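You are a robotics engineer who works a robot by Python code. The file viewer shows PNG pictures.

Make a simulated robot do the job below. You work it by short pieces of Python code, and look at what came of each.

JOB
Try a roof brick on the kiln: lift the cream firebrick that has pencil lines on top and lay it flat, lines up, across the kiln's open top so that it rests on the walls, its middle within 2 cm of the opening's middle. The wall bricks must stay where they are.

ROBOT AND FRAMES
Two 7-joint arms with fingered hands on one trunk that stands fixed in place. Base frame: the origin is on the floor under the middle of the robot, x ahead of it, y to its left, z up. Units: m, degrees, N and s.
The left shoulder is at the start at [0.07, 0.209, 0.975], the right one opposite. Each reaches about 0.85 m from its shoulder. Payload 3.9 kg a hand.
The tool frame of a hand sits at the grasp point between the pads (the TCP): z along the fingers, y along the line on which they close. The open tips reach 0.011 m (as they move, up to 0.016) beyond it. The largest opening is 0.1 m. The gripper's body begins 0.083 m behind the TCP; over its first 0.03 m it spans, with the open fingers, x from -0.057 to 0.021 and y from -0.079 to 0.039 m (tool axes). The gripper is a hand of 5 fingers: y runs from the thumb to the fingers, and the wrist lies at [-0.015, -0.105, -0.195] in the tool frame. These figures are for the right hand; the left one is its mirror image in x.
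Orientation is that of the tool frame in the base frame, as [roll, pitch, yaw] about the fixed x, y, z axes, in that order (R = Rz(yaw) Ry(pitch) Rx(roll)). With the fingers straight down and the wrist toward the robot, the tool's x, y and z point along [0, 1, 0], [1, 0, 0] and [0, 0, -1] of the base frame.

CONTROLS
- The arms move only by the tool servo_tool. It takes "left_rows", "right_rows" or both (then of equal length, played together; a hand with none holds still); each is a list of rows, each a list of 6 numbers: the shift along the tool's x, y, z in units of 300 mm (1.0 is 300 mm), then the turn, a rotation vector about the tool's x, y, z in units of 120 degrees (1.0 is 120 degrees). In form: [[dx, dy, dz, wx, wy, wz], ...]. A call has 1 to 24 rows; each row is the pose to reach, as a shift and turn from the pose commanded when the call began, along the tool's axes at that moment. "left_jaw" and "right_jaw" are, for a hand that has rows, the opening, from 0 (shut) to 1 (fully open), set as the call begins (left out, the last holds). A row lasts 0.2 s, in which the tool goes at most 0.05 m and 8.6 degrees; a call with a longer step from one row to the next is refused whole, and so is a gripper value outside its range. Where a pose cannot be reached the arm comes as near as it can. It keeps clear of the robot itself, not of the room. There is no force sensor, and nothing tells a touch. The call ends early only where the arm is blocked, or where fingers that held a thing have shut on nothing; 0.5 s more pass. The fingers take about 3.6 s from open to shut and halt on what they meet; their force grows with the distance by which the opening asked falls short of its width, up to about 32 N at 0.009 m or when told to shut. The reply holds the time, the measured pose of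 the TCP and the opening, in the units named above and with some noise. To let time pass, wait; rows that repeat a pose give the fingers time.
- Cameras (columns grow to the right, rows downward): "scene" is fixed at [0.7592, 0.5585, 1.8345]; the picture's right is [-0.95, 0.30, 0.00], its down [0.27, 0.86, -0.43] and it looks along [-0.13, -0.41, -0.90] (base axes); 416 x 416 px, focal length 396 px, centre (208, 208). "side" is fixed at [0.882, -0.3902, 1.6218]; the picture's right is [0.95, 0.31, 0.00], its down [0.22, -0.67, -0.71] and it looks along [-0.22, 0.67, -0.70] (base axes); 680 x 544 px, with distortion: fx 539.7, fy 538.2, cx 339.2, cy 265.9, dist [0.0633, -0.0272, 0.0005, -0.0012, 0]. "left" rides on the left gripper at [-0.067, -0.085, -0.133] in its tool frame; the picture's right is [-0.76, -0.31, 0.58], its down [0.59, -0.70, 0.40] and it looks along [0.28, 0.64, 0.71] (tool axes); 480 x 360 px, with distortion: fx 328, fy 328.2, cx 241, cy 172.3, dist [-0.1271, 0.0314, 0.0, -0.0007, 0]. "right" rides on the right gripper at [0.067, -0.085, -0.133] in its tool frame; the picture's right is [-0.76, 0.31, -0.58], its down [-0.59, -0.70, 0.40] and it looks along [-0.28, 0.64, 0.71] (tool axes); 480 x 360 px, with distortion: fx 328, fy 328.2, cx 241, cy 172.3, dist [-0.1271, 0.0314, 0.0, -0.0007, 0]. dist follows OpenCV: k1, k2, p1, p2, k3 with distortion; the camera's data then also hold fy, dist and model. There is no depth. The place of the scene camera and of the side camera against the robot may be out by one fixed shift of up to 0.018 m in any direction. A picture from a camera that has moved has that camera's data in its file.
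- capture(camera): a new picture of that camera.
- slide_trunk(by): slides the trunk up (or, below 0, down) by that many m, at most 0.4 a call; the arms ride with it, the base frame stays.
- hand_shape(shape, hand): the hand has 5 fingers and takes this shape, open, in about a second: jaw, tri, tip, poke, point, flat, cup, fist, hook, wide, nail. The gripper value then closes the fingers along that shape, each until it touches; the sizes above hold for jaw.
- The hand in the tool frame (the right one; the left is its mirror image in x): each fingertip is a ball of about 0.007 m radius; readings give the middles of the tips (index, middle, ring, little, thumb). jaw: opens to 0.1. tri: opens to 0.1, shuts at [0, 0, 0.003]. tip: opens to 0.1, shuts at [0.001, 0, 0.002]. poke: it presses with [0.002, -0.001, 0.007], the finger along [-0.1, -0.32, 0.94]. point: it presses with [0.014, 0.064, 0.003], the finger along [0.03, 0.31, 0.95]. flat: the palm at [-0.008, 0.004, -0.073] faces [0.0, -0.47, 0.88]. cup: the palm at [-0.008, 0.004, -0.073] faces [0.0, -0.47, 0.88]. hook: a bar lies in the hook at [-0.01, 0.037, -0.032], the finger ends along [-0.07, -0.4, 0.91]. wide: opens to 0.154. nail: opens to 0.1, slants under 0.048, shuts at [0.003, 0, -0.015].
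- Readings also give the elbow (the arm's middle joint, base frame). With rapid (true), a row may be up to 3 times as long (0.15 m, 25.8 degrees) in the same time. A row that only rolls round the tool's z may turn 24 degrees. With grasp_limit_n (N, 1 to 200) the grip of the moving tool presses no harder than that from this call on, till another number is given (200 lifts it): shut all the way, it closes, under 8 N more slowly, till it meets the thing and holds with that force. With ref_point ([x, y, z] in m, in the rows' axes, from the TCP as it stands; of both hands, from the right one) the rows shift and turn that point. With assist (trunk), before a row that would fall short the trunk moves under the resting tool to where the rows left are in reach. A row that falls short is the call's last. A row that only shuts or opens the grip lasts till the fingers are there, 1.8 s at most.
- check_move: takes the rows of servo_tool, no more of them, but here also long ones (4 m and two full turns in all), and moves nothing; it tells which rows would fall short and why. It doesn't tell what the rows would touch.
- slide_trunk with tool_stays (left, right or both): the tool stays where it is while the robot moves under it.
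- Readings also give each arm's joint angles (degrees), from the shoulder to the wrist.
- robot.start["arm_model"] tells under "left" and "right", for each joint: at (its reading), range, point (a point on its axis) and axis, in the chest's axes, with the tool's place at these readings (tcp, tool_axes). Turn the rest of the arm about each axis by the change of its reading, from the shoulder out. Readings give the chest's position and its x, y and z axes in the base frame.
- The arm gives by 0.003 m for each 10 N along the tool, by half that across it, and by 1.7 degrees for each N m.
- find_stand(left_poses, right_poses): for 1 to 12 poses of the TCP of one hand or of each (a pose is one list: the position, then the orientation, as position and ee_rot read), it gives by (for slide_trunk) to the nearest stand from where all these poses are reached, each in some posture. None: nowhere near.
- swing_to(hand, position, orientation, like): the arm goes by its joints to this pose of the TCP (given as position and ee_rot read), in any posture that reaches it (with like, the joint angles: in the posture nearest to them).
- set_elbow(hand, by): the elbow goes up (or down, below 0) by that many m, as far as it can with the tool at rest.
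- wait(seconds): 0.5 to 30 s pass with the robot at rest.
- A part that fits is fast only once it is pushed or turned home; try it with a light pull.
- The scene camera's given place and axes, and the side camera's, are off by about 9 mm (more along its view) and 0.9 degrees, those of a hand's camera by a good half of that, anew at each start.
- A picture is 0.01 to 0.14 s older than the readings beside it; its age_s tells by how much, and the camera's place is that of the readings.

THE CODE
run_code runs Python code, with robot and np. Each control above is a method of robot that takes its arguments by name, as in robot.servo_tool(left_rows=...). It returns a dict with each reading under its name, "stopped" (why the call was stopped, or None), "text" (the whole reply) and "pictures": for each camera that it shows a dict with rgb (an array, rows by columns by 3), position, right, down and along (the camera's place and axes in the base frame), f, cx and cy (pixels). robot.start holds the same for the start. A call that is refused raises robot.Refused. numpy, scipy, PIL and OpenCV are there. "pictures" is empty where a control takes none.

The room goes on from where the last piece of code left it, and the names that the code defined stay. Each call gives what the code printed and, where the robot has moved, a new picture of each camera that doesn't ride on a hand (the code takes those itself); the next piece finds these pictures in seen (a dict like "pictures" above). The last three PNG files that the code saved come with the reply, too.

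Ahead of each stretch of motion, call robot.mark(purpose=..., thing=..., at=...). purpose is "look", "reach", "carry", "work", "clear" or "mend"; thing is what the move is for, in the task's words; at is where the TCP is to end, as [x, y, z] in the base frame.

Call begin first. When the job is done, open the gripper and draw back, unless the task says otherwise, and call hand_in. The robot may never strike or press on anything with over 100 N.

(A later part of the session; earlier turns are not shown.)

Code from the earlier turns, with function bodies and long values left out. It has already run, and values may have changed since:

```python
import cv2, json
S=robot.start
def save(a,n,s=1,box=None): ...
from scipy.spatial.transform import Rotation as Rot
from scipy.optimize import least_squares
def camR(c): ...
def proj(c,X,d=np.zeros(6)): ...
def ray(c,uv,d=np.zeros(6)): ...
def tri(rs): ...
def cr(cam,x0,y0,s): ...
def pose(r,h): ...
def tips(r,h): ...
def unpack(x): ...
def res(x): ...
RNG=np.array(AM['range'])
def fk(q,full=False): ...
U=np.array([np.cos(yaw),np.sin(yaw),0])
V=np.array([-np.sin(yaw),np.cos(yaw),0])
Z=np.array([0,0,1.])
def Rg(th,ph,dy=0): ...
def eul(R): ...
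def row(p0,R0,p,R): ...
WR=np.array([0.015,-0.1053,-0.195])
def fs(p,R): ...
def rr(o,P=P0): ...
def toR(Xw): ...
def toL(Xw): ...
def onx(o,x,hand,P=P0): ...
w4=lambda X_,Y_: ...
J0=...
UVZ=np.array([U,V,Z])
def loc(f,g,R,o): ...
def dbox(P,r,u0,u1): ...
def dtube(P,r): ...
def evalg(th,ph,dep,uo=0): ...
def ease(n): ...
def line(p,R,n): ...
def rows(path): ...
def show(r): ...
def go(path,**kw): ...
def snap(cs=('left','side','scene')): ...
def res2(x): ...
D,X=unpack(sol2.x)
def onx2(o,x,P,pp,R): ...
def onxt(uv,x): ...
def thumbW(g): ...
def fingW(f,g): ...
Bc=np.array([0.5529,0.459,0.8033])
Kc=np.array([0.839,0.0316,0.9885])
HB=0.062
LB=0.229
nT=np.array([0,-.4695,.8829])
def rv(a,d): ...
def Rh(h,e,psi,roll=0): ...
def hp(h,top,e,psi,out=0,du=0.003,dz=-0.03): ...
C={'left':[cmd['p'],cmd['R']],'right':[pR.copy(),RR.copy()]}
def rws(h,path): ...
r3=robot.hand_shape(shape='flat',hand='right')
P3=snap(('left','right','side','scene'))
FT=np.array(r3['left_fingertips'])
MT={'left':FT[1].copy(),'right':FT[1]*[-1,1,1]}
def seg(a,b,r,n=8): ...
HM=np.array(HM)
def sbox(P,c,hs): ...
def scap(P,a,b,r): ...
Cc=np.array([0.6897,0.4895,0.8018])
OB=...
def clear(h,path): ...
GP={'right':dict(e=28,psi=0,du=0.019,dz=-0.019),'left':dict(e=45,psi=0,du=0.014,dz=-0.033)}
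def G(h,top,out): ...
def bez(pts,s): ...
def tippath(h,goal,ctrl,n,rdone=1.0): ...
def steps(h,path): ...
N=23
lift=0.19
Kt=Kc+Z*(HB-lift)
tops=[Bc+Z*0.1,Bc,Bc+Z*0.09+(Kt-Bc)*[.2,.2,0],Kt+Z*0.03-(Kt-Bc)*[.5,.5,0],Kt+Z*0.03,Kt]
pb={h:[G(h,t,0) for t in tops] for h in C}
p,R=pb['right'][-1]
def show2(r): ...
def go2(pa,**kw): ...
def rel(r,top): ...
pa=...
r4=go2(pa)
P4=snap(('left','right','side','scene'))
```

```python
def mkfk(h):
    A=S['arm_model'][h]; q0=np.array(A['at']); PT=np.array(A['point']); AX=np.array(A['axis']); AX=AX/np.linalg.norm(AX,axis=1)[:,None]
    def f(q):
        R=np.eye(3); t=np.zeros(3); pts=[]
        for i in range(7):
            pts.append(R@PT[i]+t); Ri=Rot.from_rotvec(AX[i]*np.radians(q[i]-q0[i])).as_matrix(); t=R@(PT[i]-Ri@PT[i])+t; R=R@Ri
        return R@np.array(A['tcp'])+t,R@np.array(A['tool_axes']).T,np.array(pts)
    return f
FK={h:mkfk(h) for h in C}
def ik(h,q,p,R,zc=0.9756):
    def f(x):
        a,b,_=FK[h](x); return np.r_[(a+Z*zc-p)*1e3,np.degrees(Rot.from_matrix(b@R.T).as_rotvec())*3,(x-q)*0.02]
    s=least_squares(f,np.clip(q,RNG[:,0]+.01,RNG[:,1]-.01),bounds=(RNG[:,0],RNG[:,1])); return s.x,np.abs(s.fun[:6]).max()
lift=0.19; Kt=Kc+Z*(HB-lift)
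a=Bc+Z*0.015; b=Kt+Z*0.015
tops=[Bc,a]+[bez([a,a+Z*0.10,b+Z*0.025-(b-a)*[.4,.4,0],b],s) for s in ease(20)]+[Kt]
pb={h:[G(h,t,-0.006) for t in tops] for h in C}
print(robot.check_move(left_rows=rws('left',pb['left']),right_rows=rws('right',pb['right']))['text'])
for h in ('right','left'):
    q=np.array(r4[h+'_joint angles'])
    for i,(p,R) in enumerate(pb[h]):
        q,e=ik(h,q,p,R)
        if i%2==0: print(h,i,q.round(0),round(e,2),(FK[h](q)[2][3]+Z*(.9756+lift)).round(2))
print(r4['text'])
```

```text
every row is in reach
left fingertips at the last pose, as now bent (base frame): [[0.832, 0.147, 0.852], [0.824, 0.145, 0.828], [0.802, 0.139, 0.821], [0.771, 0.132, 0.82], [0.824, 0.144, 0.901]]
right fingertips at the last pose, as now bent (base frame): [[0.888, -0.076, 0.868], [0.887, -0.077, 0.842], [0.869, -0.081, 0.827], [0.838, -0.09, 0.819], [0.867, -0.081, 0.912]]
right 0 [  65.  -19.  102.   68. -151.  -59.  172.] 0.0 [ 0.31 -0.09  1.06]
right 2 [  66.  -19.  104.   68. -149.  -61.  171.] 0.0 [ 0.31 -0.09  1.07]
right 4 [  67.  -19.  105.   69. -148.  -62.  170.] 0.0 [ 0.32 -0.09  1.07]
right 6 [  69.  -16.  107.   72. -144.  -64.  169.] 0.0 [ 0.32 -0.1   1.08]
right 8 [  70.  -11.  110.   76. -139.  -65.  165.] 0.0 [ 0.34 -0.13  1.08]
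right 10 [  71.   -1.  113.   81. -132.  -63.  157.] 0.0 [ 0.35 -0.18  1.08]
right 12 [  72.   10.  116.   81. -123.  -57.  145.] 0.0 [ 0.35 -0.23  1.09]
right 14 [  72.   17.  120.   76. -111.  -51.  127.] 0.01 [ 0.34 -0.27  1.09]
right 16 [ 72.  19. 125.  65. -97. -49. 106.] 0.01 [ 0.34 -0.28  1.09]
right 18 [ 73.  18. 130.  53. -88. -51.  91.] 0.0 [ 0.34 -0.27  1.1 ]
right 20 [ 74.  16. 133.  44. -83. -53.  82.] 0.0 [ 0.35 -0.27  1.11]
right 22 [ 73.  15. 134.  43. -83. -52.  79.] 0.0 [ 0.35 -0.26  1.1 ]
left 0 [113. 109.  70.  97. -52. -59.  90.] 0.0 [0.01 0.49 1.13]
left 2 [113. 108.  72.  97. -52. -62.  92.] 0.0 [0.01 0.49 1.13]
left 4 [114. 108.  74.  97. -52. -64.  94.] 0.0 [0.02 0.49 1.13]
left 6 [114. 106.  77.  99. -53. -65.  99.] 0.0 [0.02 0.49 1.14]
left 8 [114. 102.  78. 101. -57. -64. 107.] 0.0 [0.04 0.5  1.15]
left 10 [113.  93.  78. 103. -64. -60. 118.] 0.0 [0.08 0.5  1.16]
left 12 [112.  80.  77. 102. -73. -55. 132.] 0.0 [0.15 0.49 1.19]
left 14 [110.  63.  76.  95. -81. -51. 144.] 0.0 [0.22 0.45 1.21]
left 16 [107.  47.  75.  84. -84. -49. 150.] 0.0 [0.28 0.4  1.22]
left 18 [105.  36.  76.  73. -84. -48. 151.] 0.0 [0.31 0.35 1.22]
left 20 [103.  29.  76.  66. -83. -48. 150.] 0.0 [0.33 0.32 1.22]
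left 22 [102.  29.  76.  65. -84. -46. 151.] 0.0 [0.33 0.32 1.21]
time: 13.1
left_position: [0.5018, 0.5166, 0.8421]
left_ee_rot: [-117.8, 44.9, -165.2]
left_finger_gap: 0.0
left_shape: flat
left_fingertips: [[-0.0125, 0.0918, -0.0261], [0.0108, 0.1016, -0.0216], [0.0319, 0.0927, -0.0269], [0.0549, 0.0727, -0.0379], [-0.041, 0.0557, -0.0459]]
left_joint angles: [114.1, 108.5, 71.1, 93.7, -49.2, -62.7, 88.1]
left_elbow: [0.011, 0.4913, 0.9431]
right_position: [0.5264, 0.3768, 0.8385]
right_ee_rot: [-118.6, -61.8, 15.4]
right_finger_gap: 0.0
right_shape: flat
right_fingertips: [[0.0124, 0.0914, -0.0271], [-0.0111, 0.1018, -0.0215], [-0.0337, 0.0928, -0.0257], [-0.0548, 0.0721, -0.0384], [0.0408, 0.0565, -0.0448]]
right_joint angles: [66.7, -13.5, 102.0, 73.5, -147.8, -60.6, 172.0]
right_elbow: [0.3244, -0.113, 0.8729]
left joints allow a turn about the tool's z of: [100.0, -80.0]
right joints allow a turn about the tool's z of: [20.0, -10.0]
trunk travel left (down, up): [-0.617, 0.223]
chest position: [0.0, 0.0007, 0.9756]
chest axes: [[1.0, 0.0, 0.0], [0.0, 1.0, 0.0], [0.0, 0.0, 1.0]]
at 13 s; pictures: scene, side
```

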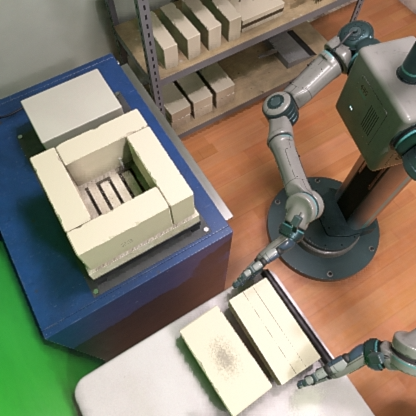

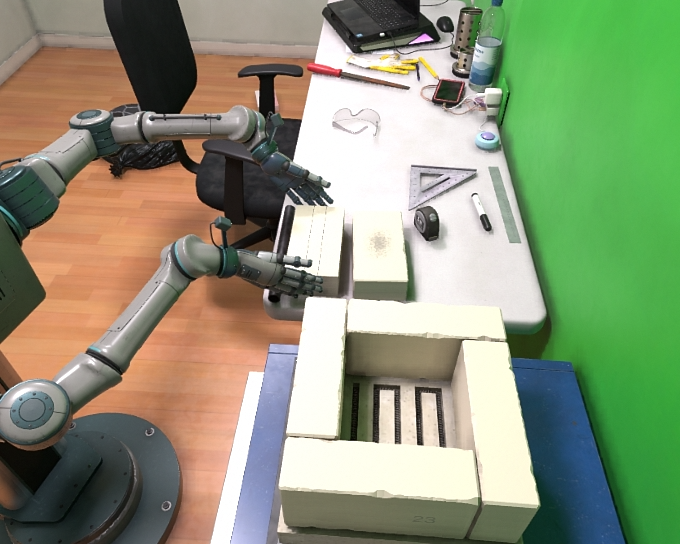

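```python
OUT={'left':-0.003,'right':-0.007}
robot.mark(purpose='reach',thing='cream firebrick with pencil lines',at=[0.507,0.499,0.834])
pa={h:tippath(h,G(h,Bc,OUT[h]),lambda a,b:[a-Z*0.008,(a+b)/2-Z*0.004],7) for h in C}
r5=go2(pa); rel(r5,Bc)
P5=snap(('left','right','side','scene'))
save(np.vstack([P5['left']['rgb'],P5['right']['rgb']]),'a.png',2)
save(P5['side']['rgb'],'b.png',6,(220,160,400,330))
save(P5['scene']['rgb'],'c.png',6,(190,230,390,416))
```

```text
stopped None t 15.1 chest [-0.0001, 0.001, 0.9762]
left q [113.0, 108.8, 70.2, 97.2, -52.4, -59.0, 89.7] elbow [0.013, 0.4888, 0.942]
  err uvz mm [-0.2 -0.2 -0.1] deg [ 0.21 -0.    0.21]
  finger give n mm [-3.1 -3.3 -2.2 -1.4 -0.3] x [ 0.5 -1.4  1.7 -1.1 -3. ]
right q [65.4, -18.4, 101.8, 67.9, -151.1, -60.0, 172.6] elbow [0.3138, -0.0894, 0.8698]
  err uvz mm [ 0.3 -2.3  0. ] deg [-0.61 -0.1  -0.45]
  finger give n mm [ 0.4 -2.9 -1.5 -0.8  0.3] x [ 0.6  0.3  0.9  0.1 -2.8]
left [[22.0, 121.2, -9.1], [14.6, 122.0, -32.0], [-8.8, 121.4, -42.8], [-40.6, 120.8, -39.6], [13.4, 118.4, 40.5]]
right [[20.1, -116.5, 6.9], [18.5, -120.7, -18.3], [0.3, -119.8, -33.2], [-31.2, -119.2, -41.7], [-1.8, -116.2, 51.2]]
at 15 s; pictures: scene, side, a.png, b.png, c.png
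```

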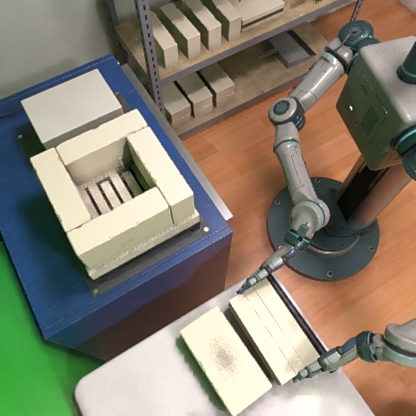

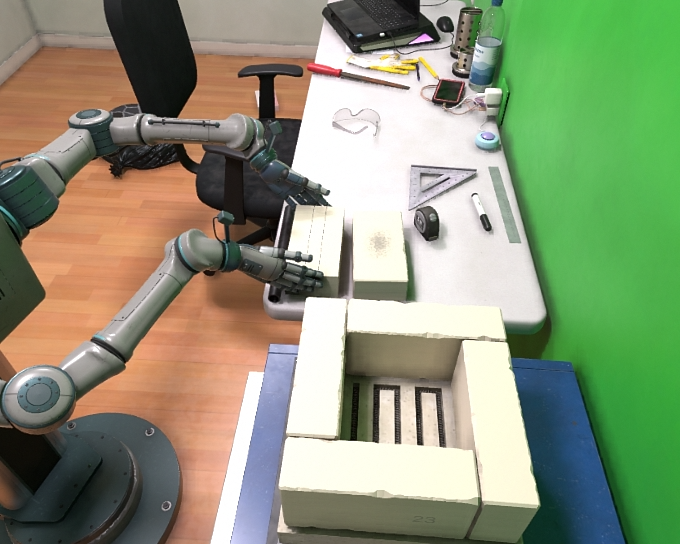

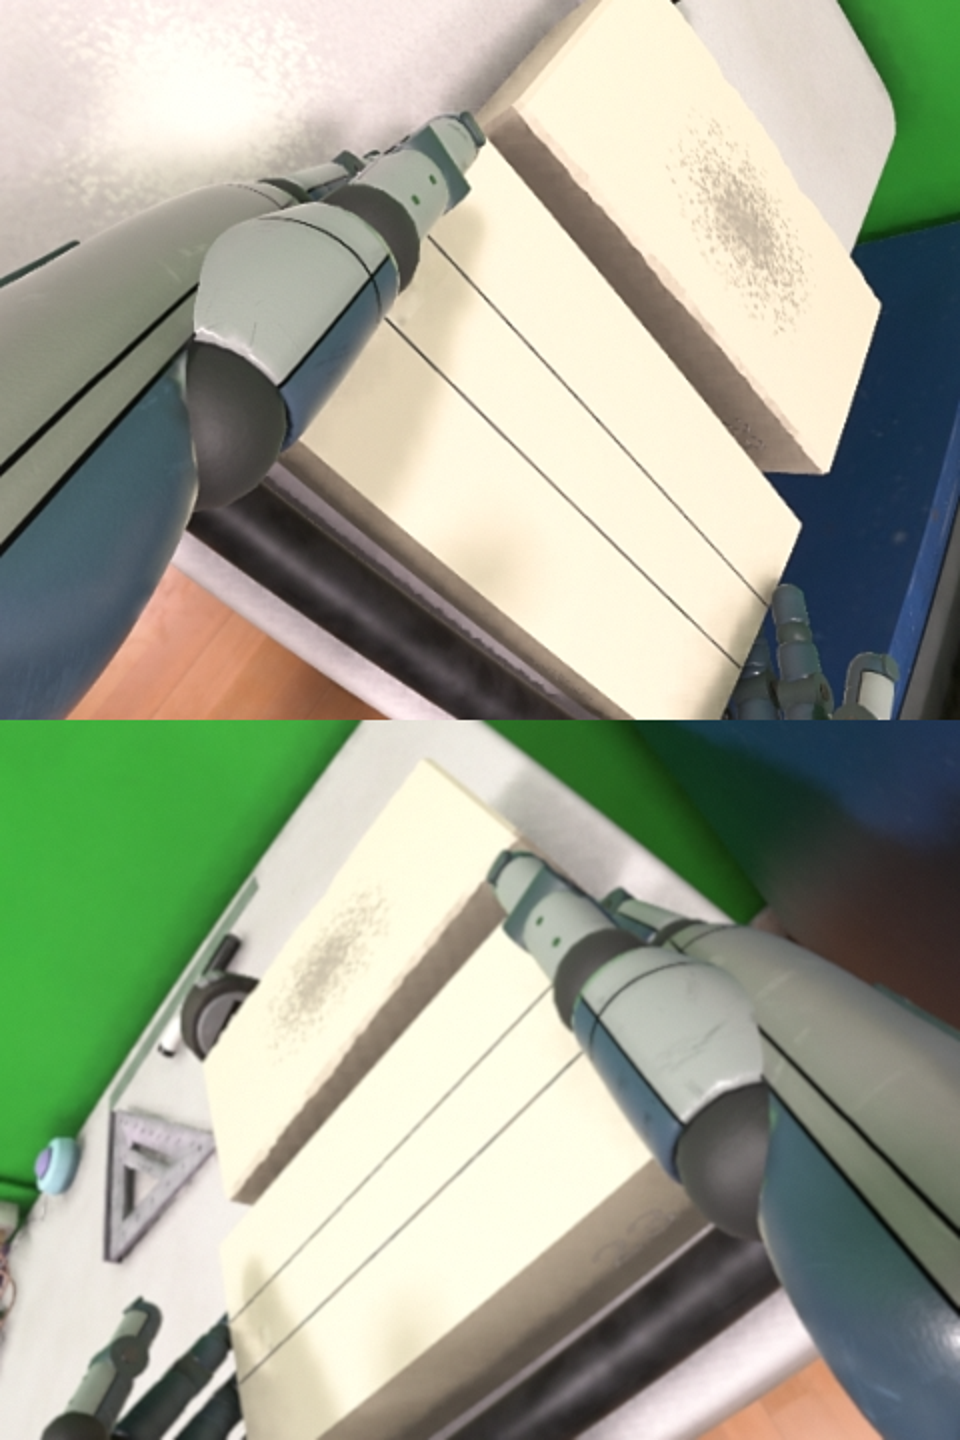

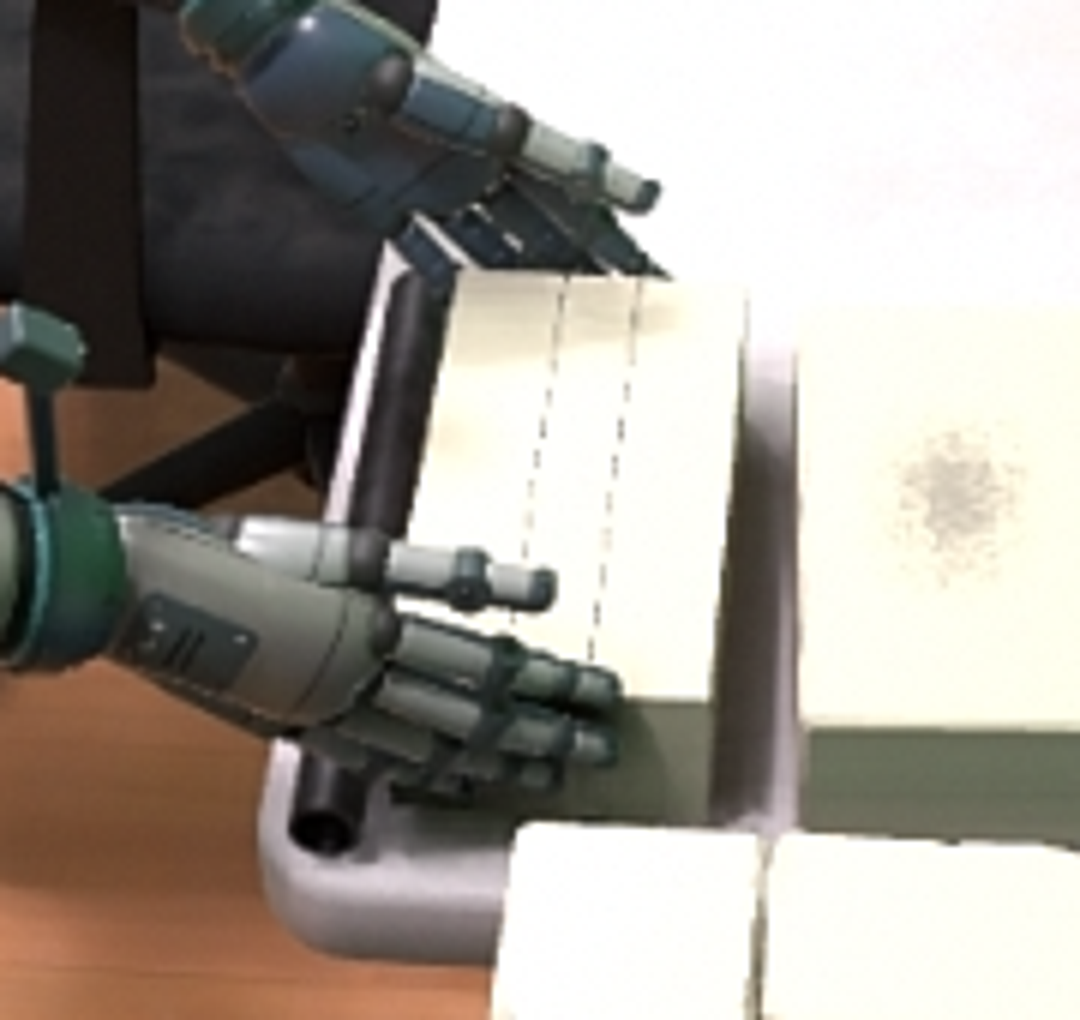

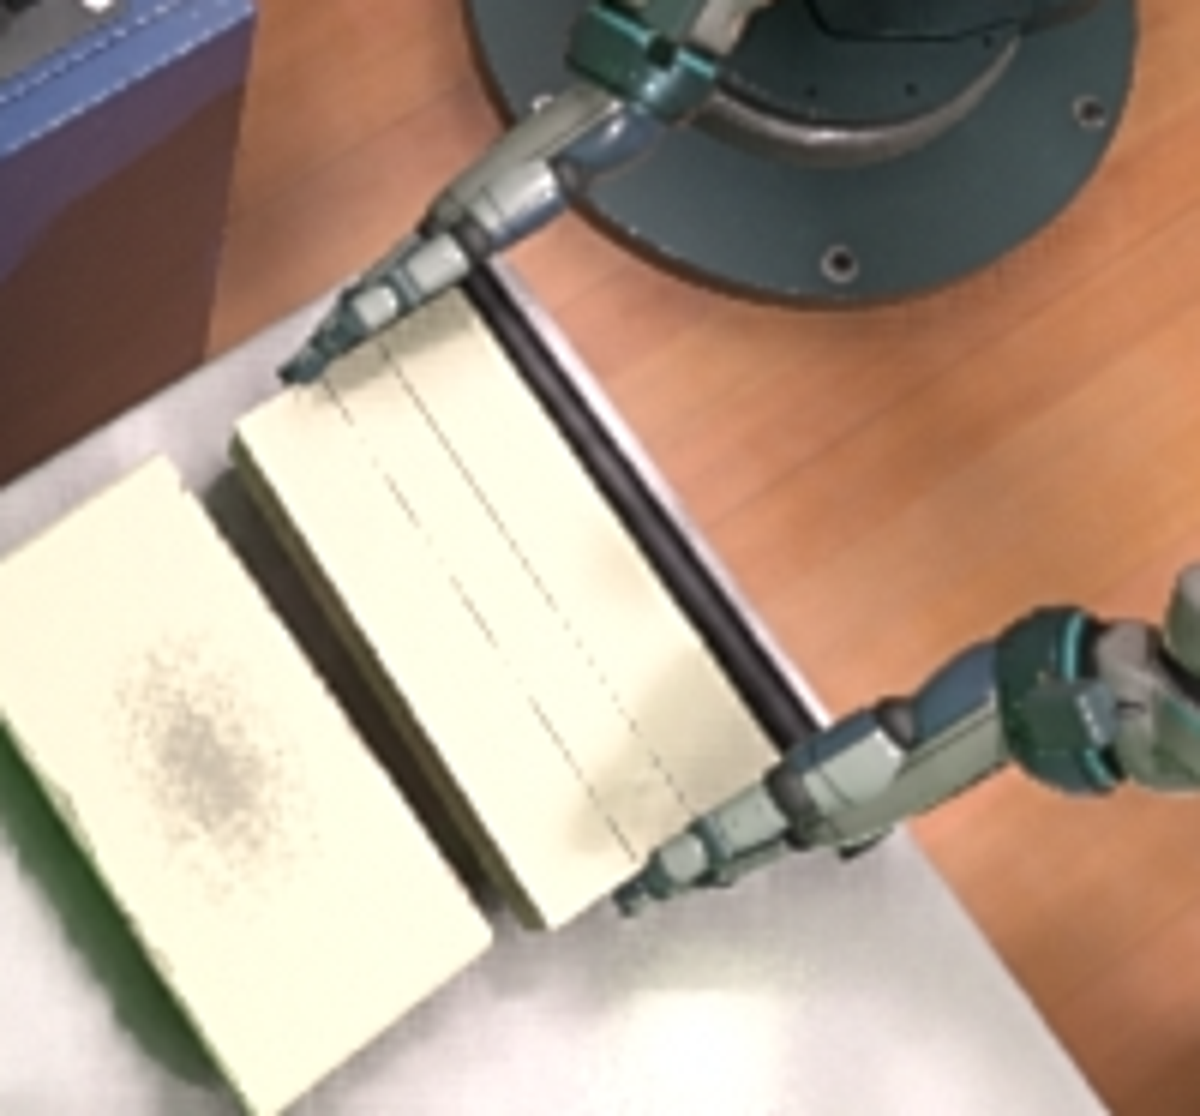

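```python
OUT0=dict(OUT); OUT={'left':-0.009,'right':-0.0145}
robot.mark(purpose='carry',thing='cream firebrick with pencil lines',at=[float(a) for a in G('left',Kc+Z*HB,OUT['left'])[0].round(3)])
pa={h:[G(h,Bc,OUT0[h]+(OUT[h]-OUT0[h])*s) for s in (0.35,0.75,1)]+[G(h,Bc+Z*0.015*s,OUT[h]) for s in ease(4)] for h in C}
r6=go2(pa); rel(r6,Bc+Z*0.015)
P6=snap(('left','right','side','scene'))
save(np.vstack([P6['left']['rgb'],P6['right']['rgb']]),'a.png',2)
save(P6['side']['rgb'],'b.png',6,(220,160,400,330))
save(P6['scene']['rgb'],'c.png',6,(190,230,390,416))
```

```text
stopped None t 17.0 chest [0.0011, 0.0005, 0.9767]
left q [112.6, 108.8, 72.7, 98.1, -54.0, -61.2, 93.5] elbow [0.0113, 0.4908, 0.9435]
  err uvz mm [ 0.8  4.1 -5. ] deg [0.85 0.7  0.94]
  finger give n mm [-1.5 -0.8 -0.3 -0.8 -0.3] x [ 1.1 -0.5  1.5  0.2 -3. ]
right q [67.0, -19.8, 102.8, 66.5, -148.9, -61.9, 172.0] elbow [0.312, -0.084, 0.8812]
  err uvz mm [ 5.5 -9.5 -4.7] deg [-1.23  0.29 -1.19]
  finger give n mm [ 0.4 -0.9 -1.  -0.4  0.3] x [ 0.6  0.6  1.5  0.8 -2.8]
left [[21.8, 119.0, -14.9], [13.2, 119.1, -37.2], [-9.6, 118.9, -46.9], [-42.7, 119.2, -44.0], [13.7, 117.1, 35.8]]
right [[24.3, -117.3, 2.5], [22.4, -119.7, -22.9], [3.4, -120.3, -37.7], [-28.5, -119.5, -45.9], [2.7, -116.2, 46.9]]
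at 17 s; pictures: scene, side, a.png, b.png, c.png
```

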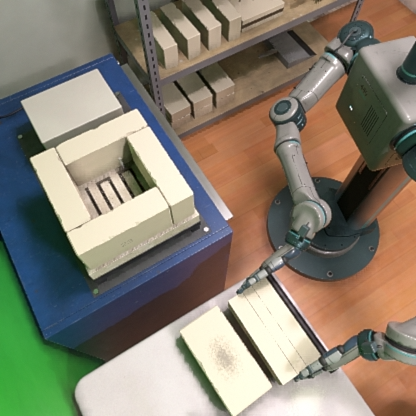

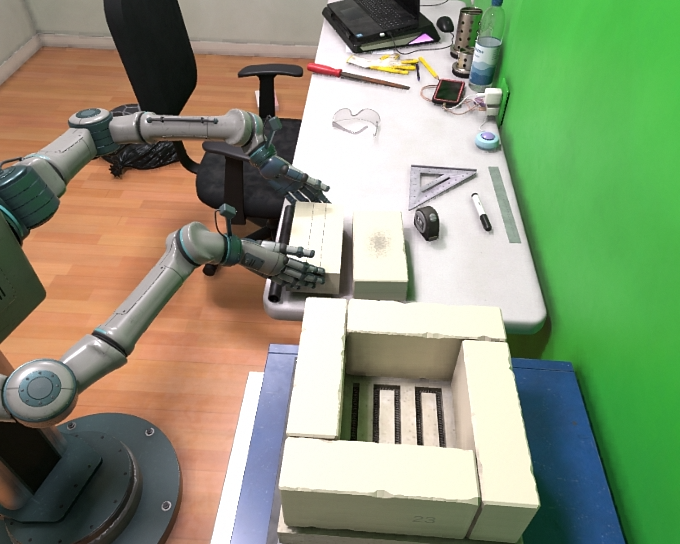

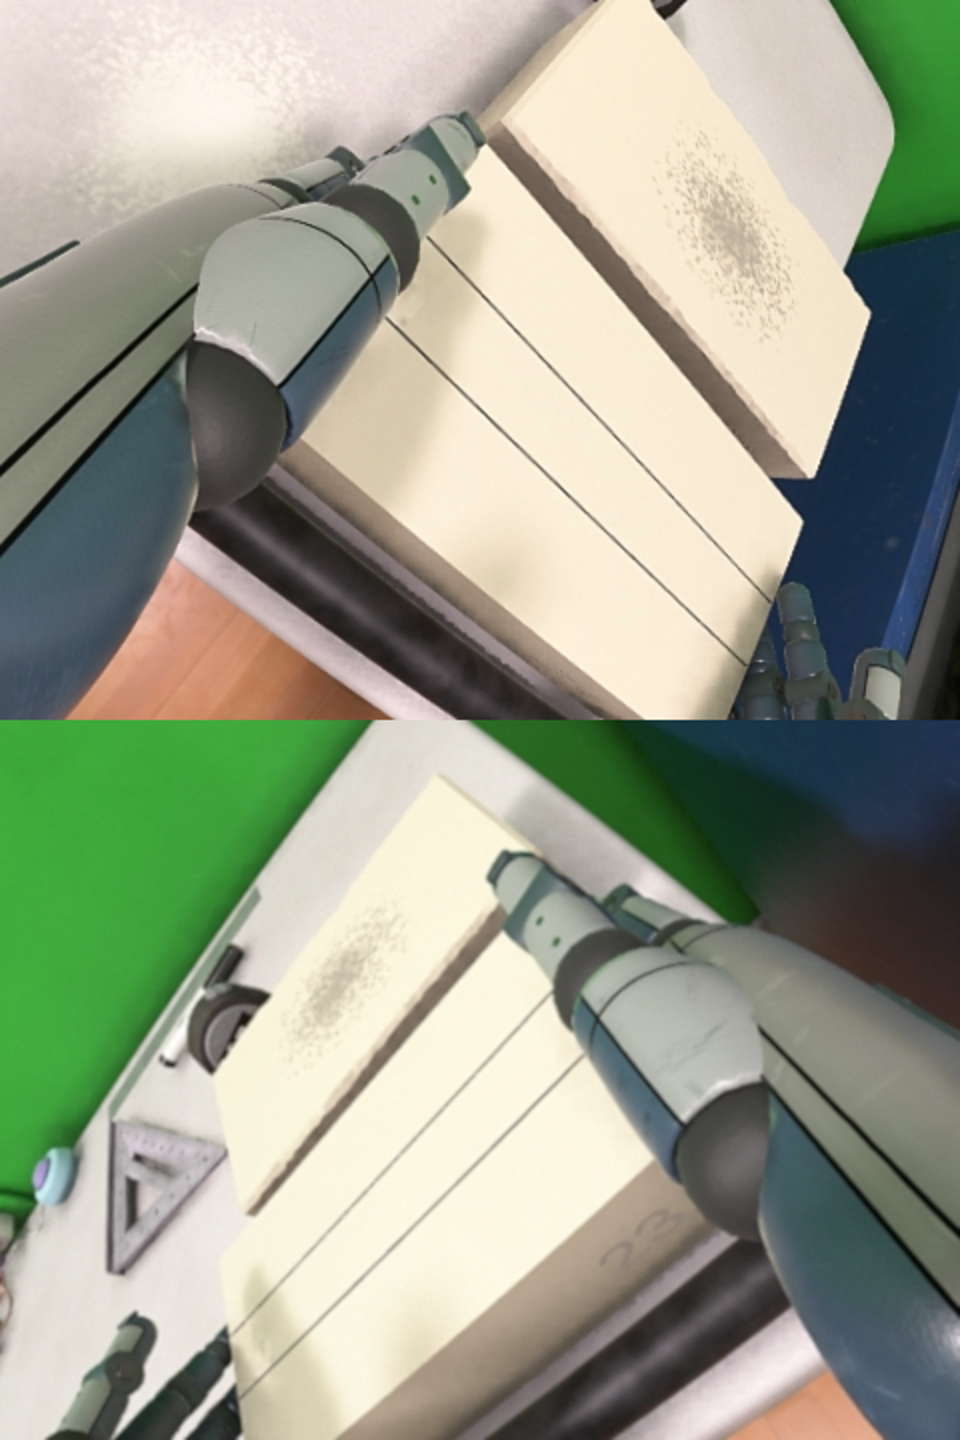

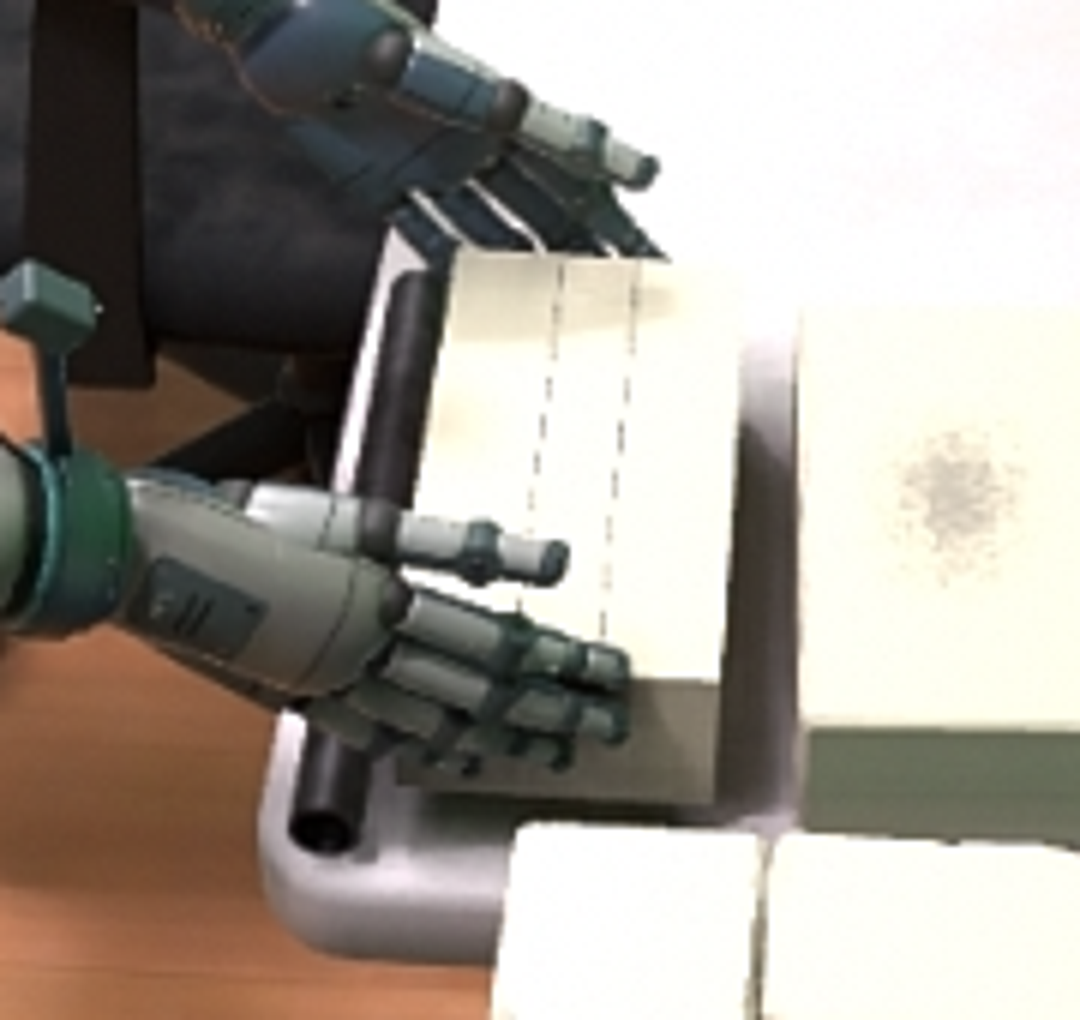

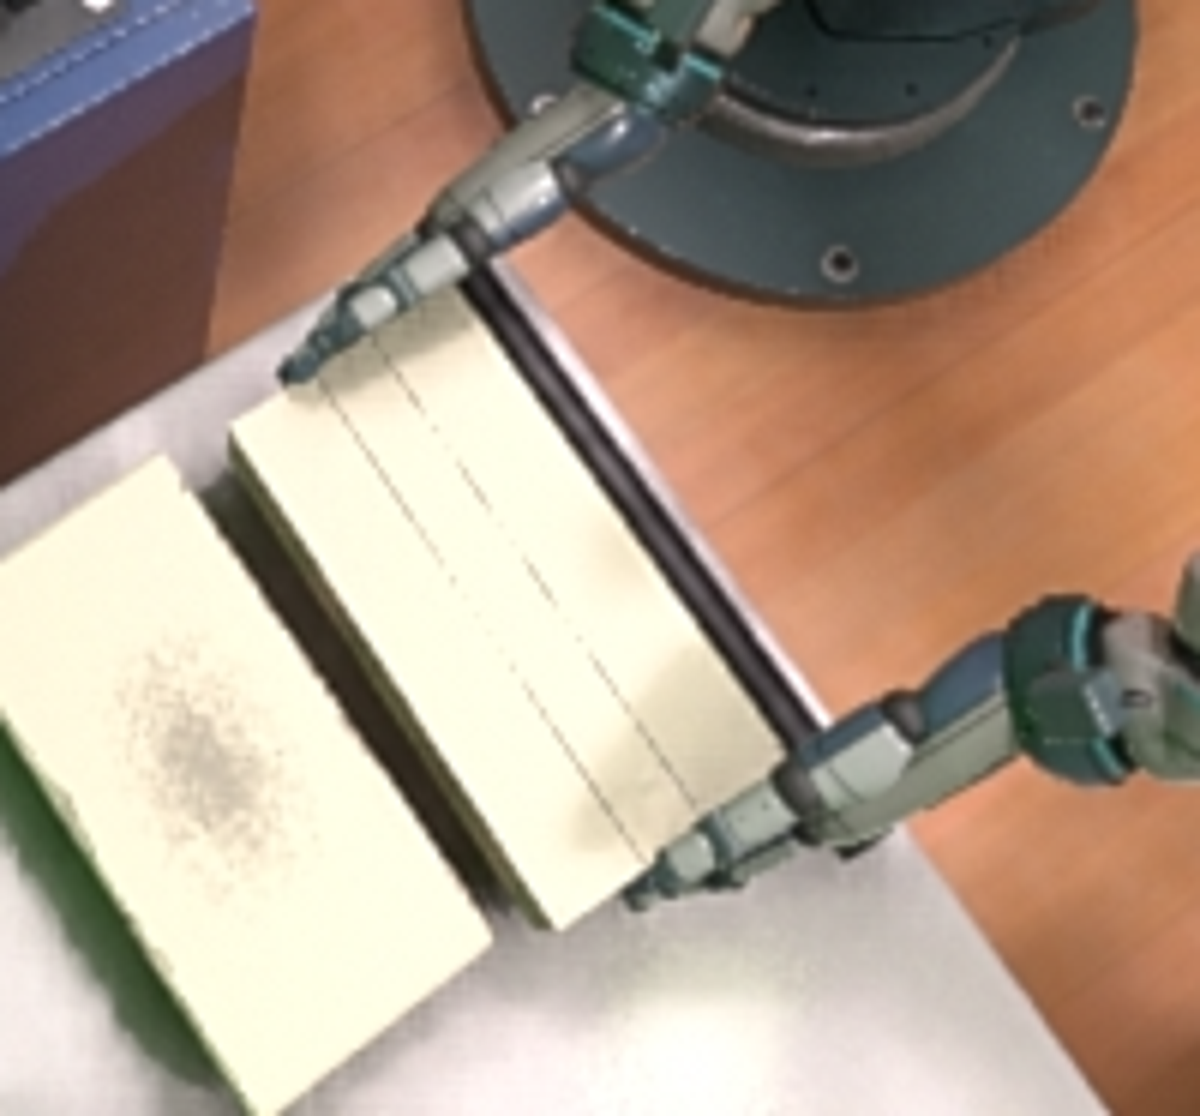

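```python
P6b=snap(('left','right'))
for h in C: print(h,P6[h]['position'],P6b[h]['position'])
def trunk(by,prev):
    r=robot.slide_trunk(by=by)
    for h in C: C[h][0]=C[h][0]+Z*by
    show2(r); print(r['trunk travel left (down, up)'])
    if r['stopped']: print(r['text'])
    return r
r7=trunk(0.01,r6)
P7=snap(('left','right','side'))
save(np.hstack([P['left']['rgb'][220:360,330:470] for P in (P6,P6b,P7)]),'a.png',3.5)
save(P7['side']['rgb'],'b.png',5,(220,160,400,330))
```

```text
left [0.4397 0.5591 0.9919] [0.4397 0.5591 0.9919]
right [0.4568 0.3079 0.9665] [0.4568 0.3079 0.9665]
stopped None t 17.8 chest [0.0001, 0.0009, 0.9843]
left q [113.9, 108.8, 71.8, 98.0, -54.6, -61.5, 93.9] elbow [0.013, 0.4921, 0.9483]
  err uvz mm [ 1.   6.1 -5. ] deg [0.92 0.6  1.11]
  finger give n mm [-0.6 -0.7  0.1  0.6 -0.3] x [-0.1 -0.5  1.3 -0.8 -3. ]
right q [66.9, -19.9, 103.0, 66.4, -148.9, -62.2, 171.8] elbow [0.3131, -0.081, 0.8884]
  err uvz mm [ 5.9 -9.  -5.5] deg [-1.38  0.49 -1.45]
  finger give n mm [0.4 0.1 1.  1.1 0.3] x [ 0.6 -0.7  0.4  0.3 -2.8]
[-0.627, 0.213]
at 18 s; pictures: scene, side, a.png, b.png
```

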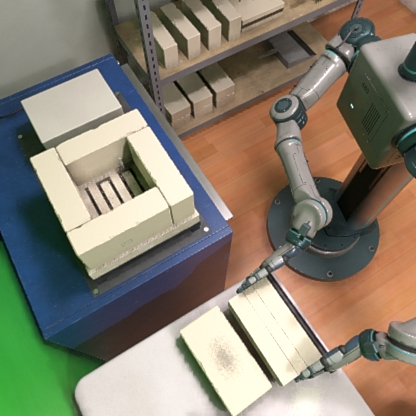

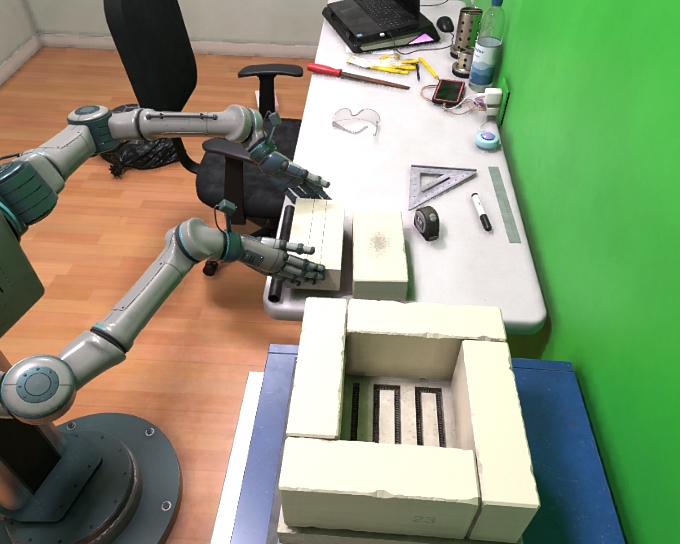

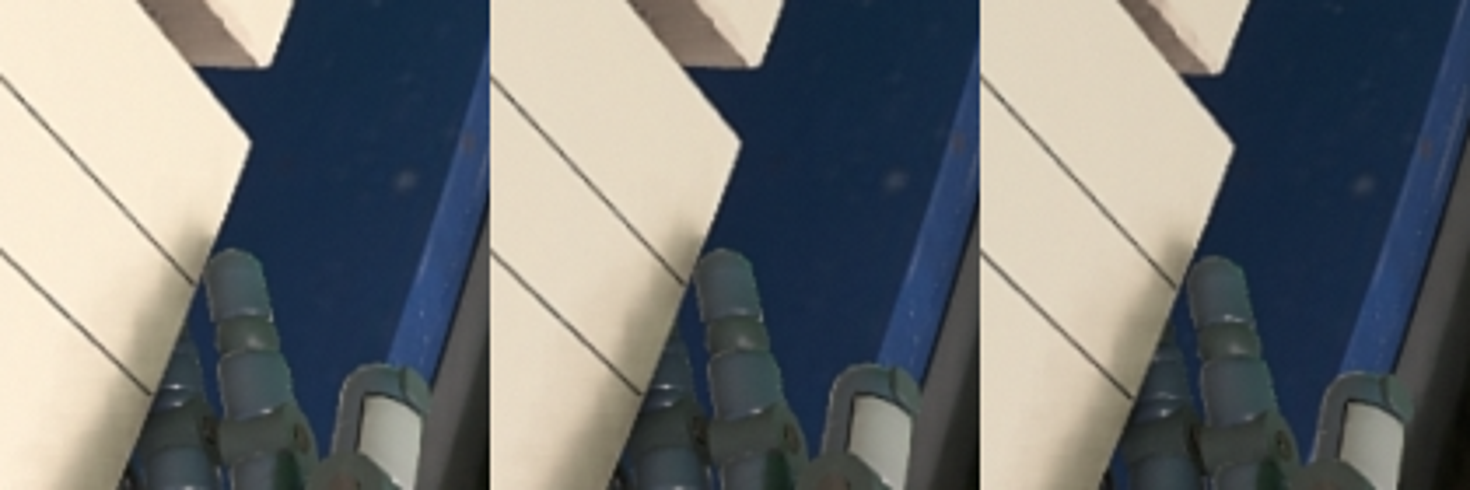

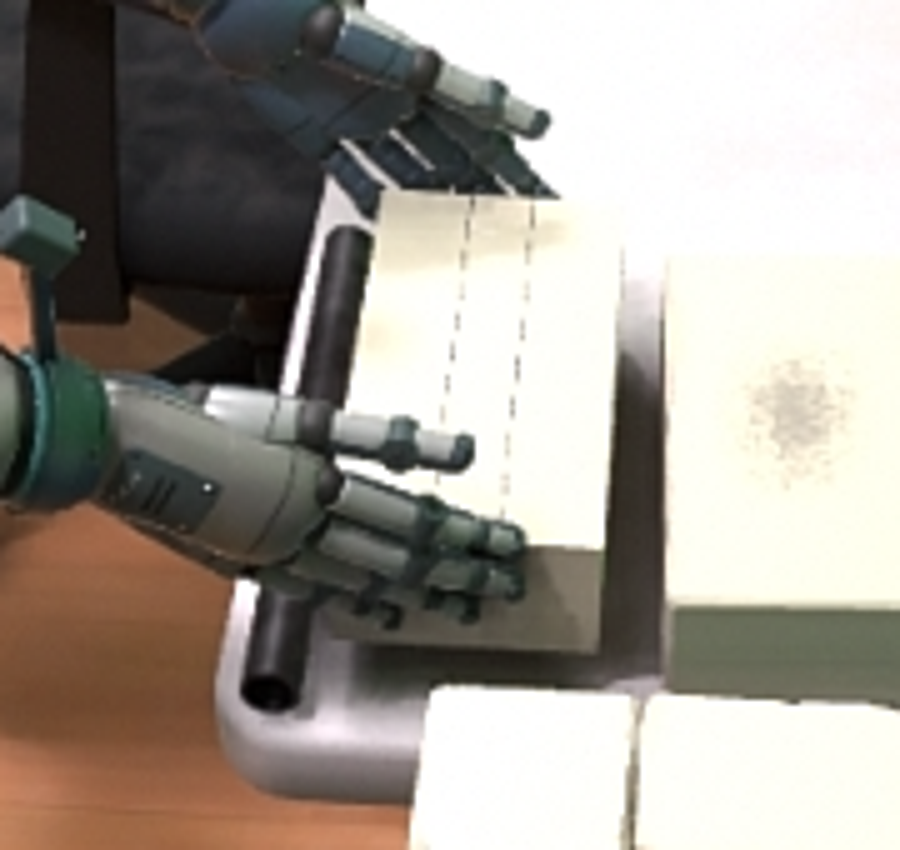

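```python
OUT={'left':-0.010,'right':-0.015}
pa={h:[G(h,Bc+Z*(0.025+0.02*s),OUT[h]) for s in ease(4)] for h in C}
r8=go2(pa); rel(r8,Bc+Z*0.045)
def press(r): return float(V@(pose(r,'left')[0]-C['left'][0])-V@(pose(r,'right')[0]-C['right'][0]))
def span(r): return float(V@(tips(r,'left')[1:4].mean(0)-tips(r,'right')[1:4].mean(0)))
def twist(r): return [float(np.degrees(Rot.from_matrix(pose(r,h)[1]@C[h][1].T).magnitude())) for h in C]
P8=snap(('left','right','side'))
def shift(Pa,Pb,cam='left',box=(250,170,370,300)):
    g=lambda P:cv2.GaussianBlur(cv2.cvtColor(P[cam]['rgb'],cv2.COLOR_RGB2GRAY).astype(np.float32),(0,0),1)
    A,B=g(Pa),g(Pb); out=[]
    for y,x0,x1 in ((200,205,250),(260,270,315),(310,330,365)):
        out.append(int(B[y,x0:x1].argmin()-A[y,x0:x1].argmin()))
    return out
sh=shift(P7,P8); print('press',press(r8),'span',span(r8),'line shift px',sh,twist(r8))
if not r8['stopped'] and max(map(abs,sh))<=2 and span(r8)<0.2415:
    r9=trunk(0.19,r8); rel(r9,Bc+Z*0.235)
    P9=snap(); print(shift(P7,P9),press(r9),span(r9))
    save(np.vstack([P9['left']['rgb'],P9['right']['rgb']]),'a.png',1.5)
else:
    save(np.vstack([P8['left']['rgb'],P8['right']['rgb']]),'a.png',1.5)
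```

```text
stopped None t 19.1 chest [-0.0002, 0.0006, 0.9843]
left q [114.1, 108.5, 74.6, 98.3, -54.2, -64.6, 96.9] elbow [0.0156, 0.489, 0.9528]
  err uvz mm [-0.3  4.6 -3.8] deg [0.99 0.6  0.98]
  finger give n mm [-1.1 -0.5  0.6 -0.  -0.3] x [ 1.   0.   0.9  0.4 -3. ]
right q [68.5, -20.3, 104.5, 67.1, -146.8, -64.1, 171.5] elbow [0.3161, -0.0835, 0.896]
  err uvz mm [ 5.5 -8.2 -4.7] deg [-1.14  0.39 -1.41]
  finger give n mm [ 0.4 -2.3 -1.3 -2.5  0.3] x [ 0.6  0.6  0.5  0.7 -2.8]
left [[20.4, 118.3, -12.9], [12.5, 118.6, -36.7], [-9.7, 117.8, -45.5], [-43.5, 118.1, -43.1], [12.6, 116.7, 37.2]]
right [[23.9, -115.7, 2.2], [22.0, -119.5, -23.2], [3.2, -118.8, -36.9], [-28.6, -119.7, -46.1], [2.5, -114.7, 46.7]]
press 0.012865082768910154 span 0.23750005591622855 line shift px [-1, -1, -2] [1.5206500858216627, 1.8544768769277755]
stopped None t 22.0 chest [0.0015, 0.0007, 1.1746]
left q [113.7, 108.4, 74.9, 98.2, -54.2, -64.5, 96.9] elbow [0.0161, 0.4889, 1.1415]
  err uvz mm [ 0.5  5.1 -5.4] deg [0.92 0.7  1.31]
  finger give n mm [-1.1 -1.6 -1.7 -1.8 -0.3] x [ 1.   0.1  1.4 -0.2 -3. ]
right q [68.4, -20.4, 104.6, 66.9, -146.9, -64.2, 171.3] elbow [0.3181, -0.0821, 1.0858]
  err uvz mm [ 6.4 -9.3 -5.9] deg [-1.28  0.39 -1.48]
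  finger give n mm [ 0.4 -0.2  0.7  0.6  0.4] x [ 0.6 -0.7  1.1  0.8 -2.4]
[-0.817, 0.023]
left [[20.7, 118.9, -14.7], [12.1, 120.2, -37.9], [-10.9, 120.5, -46.5], [-42.9, 120.2, -44.3], [13.0, 117.4, 35.4]]
right [[24.8, -116.9, 1.2], [23.1, -118.7, -22.9], [4.2, -118.1, -38.7], [-27.7, -118.0, -47.2], [2.6, -115.6, 45.6]]
[-2, -3, -4] 0.014346136595088783 0.2385204908063535
Traceback (most recent call last):
  File "code26", line 19, in <module>
    save(np.vstack([P9['left']['rgb'],P9['right']['rgb']]),'a.png',1.5)
                                      ~~^^^^^^^^^
KeyError: 'right'
at 22 s; pictures: scene, side
```

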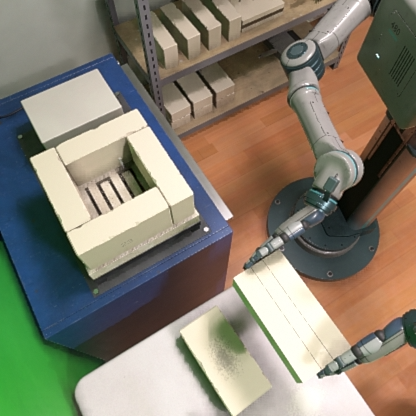

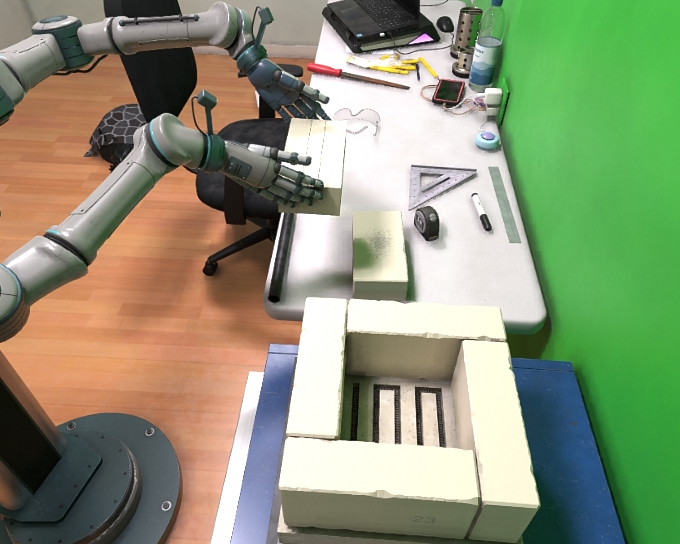

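```python
P9b=snap(('left','right'))
print(shift(P6,P7),shift(P7,P9),shift(P7,P9b))
save(np.vstack([np.hstack([P[c]['rgb'] for P in (P7,P9b)]) for c in ('left','right')]),'a.png',1.6)
save(P9['side']['rgb'],'b.png',8,(240,90,370,230))
save(P9['scene']['rgb'],'c.png',7,(215,230,375,400))
```

```text
[0, 0, 0] [-2, -3, -4] [-2, -3, -5]
at 22 s; pictures: a.png, b.png, c.png
```

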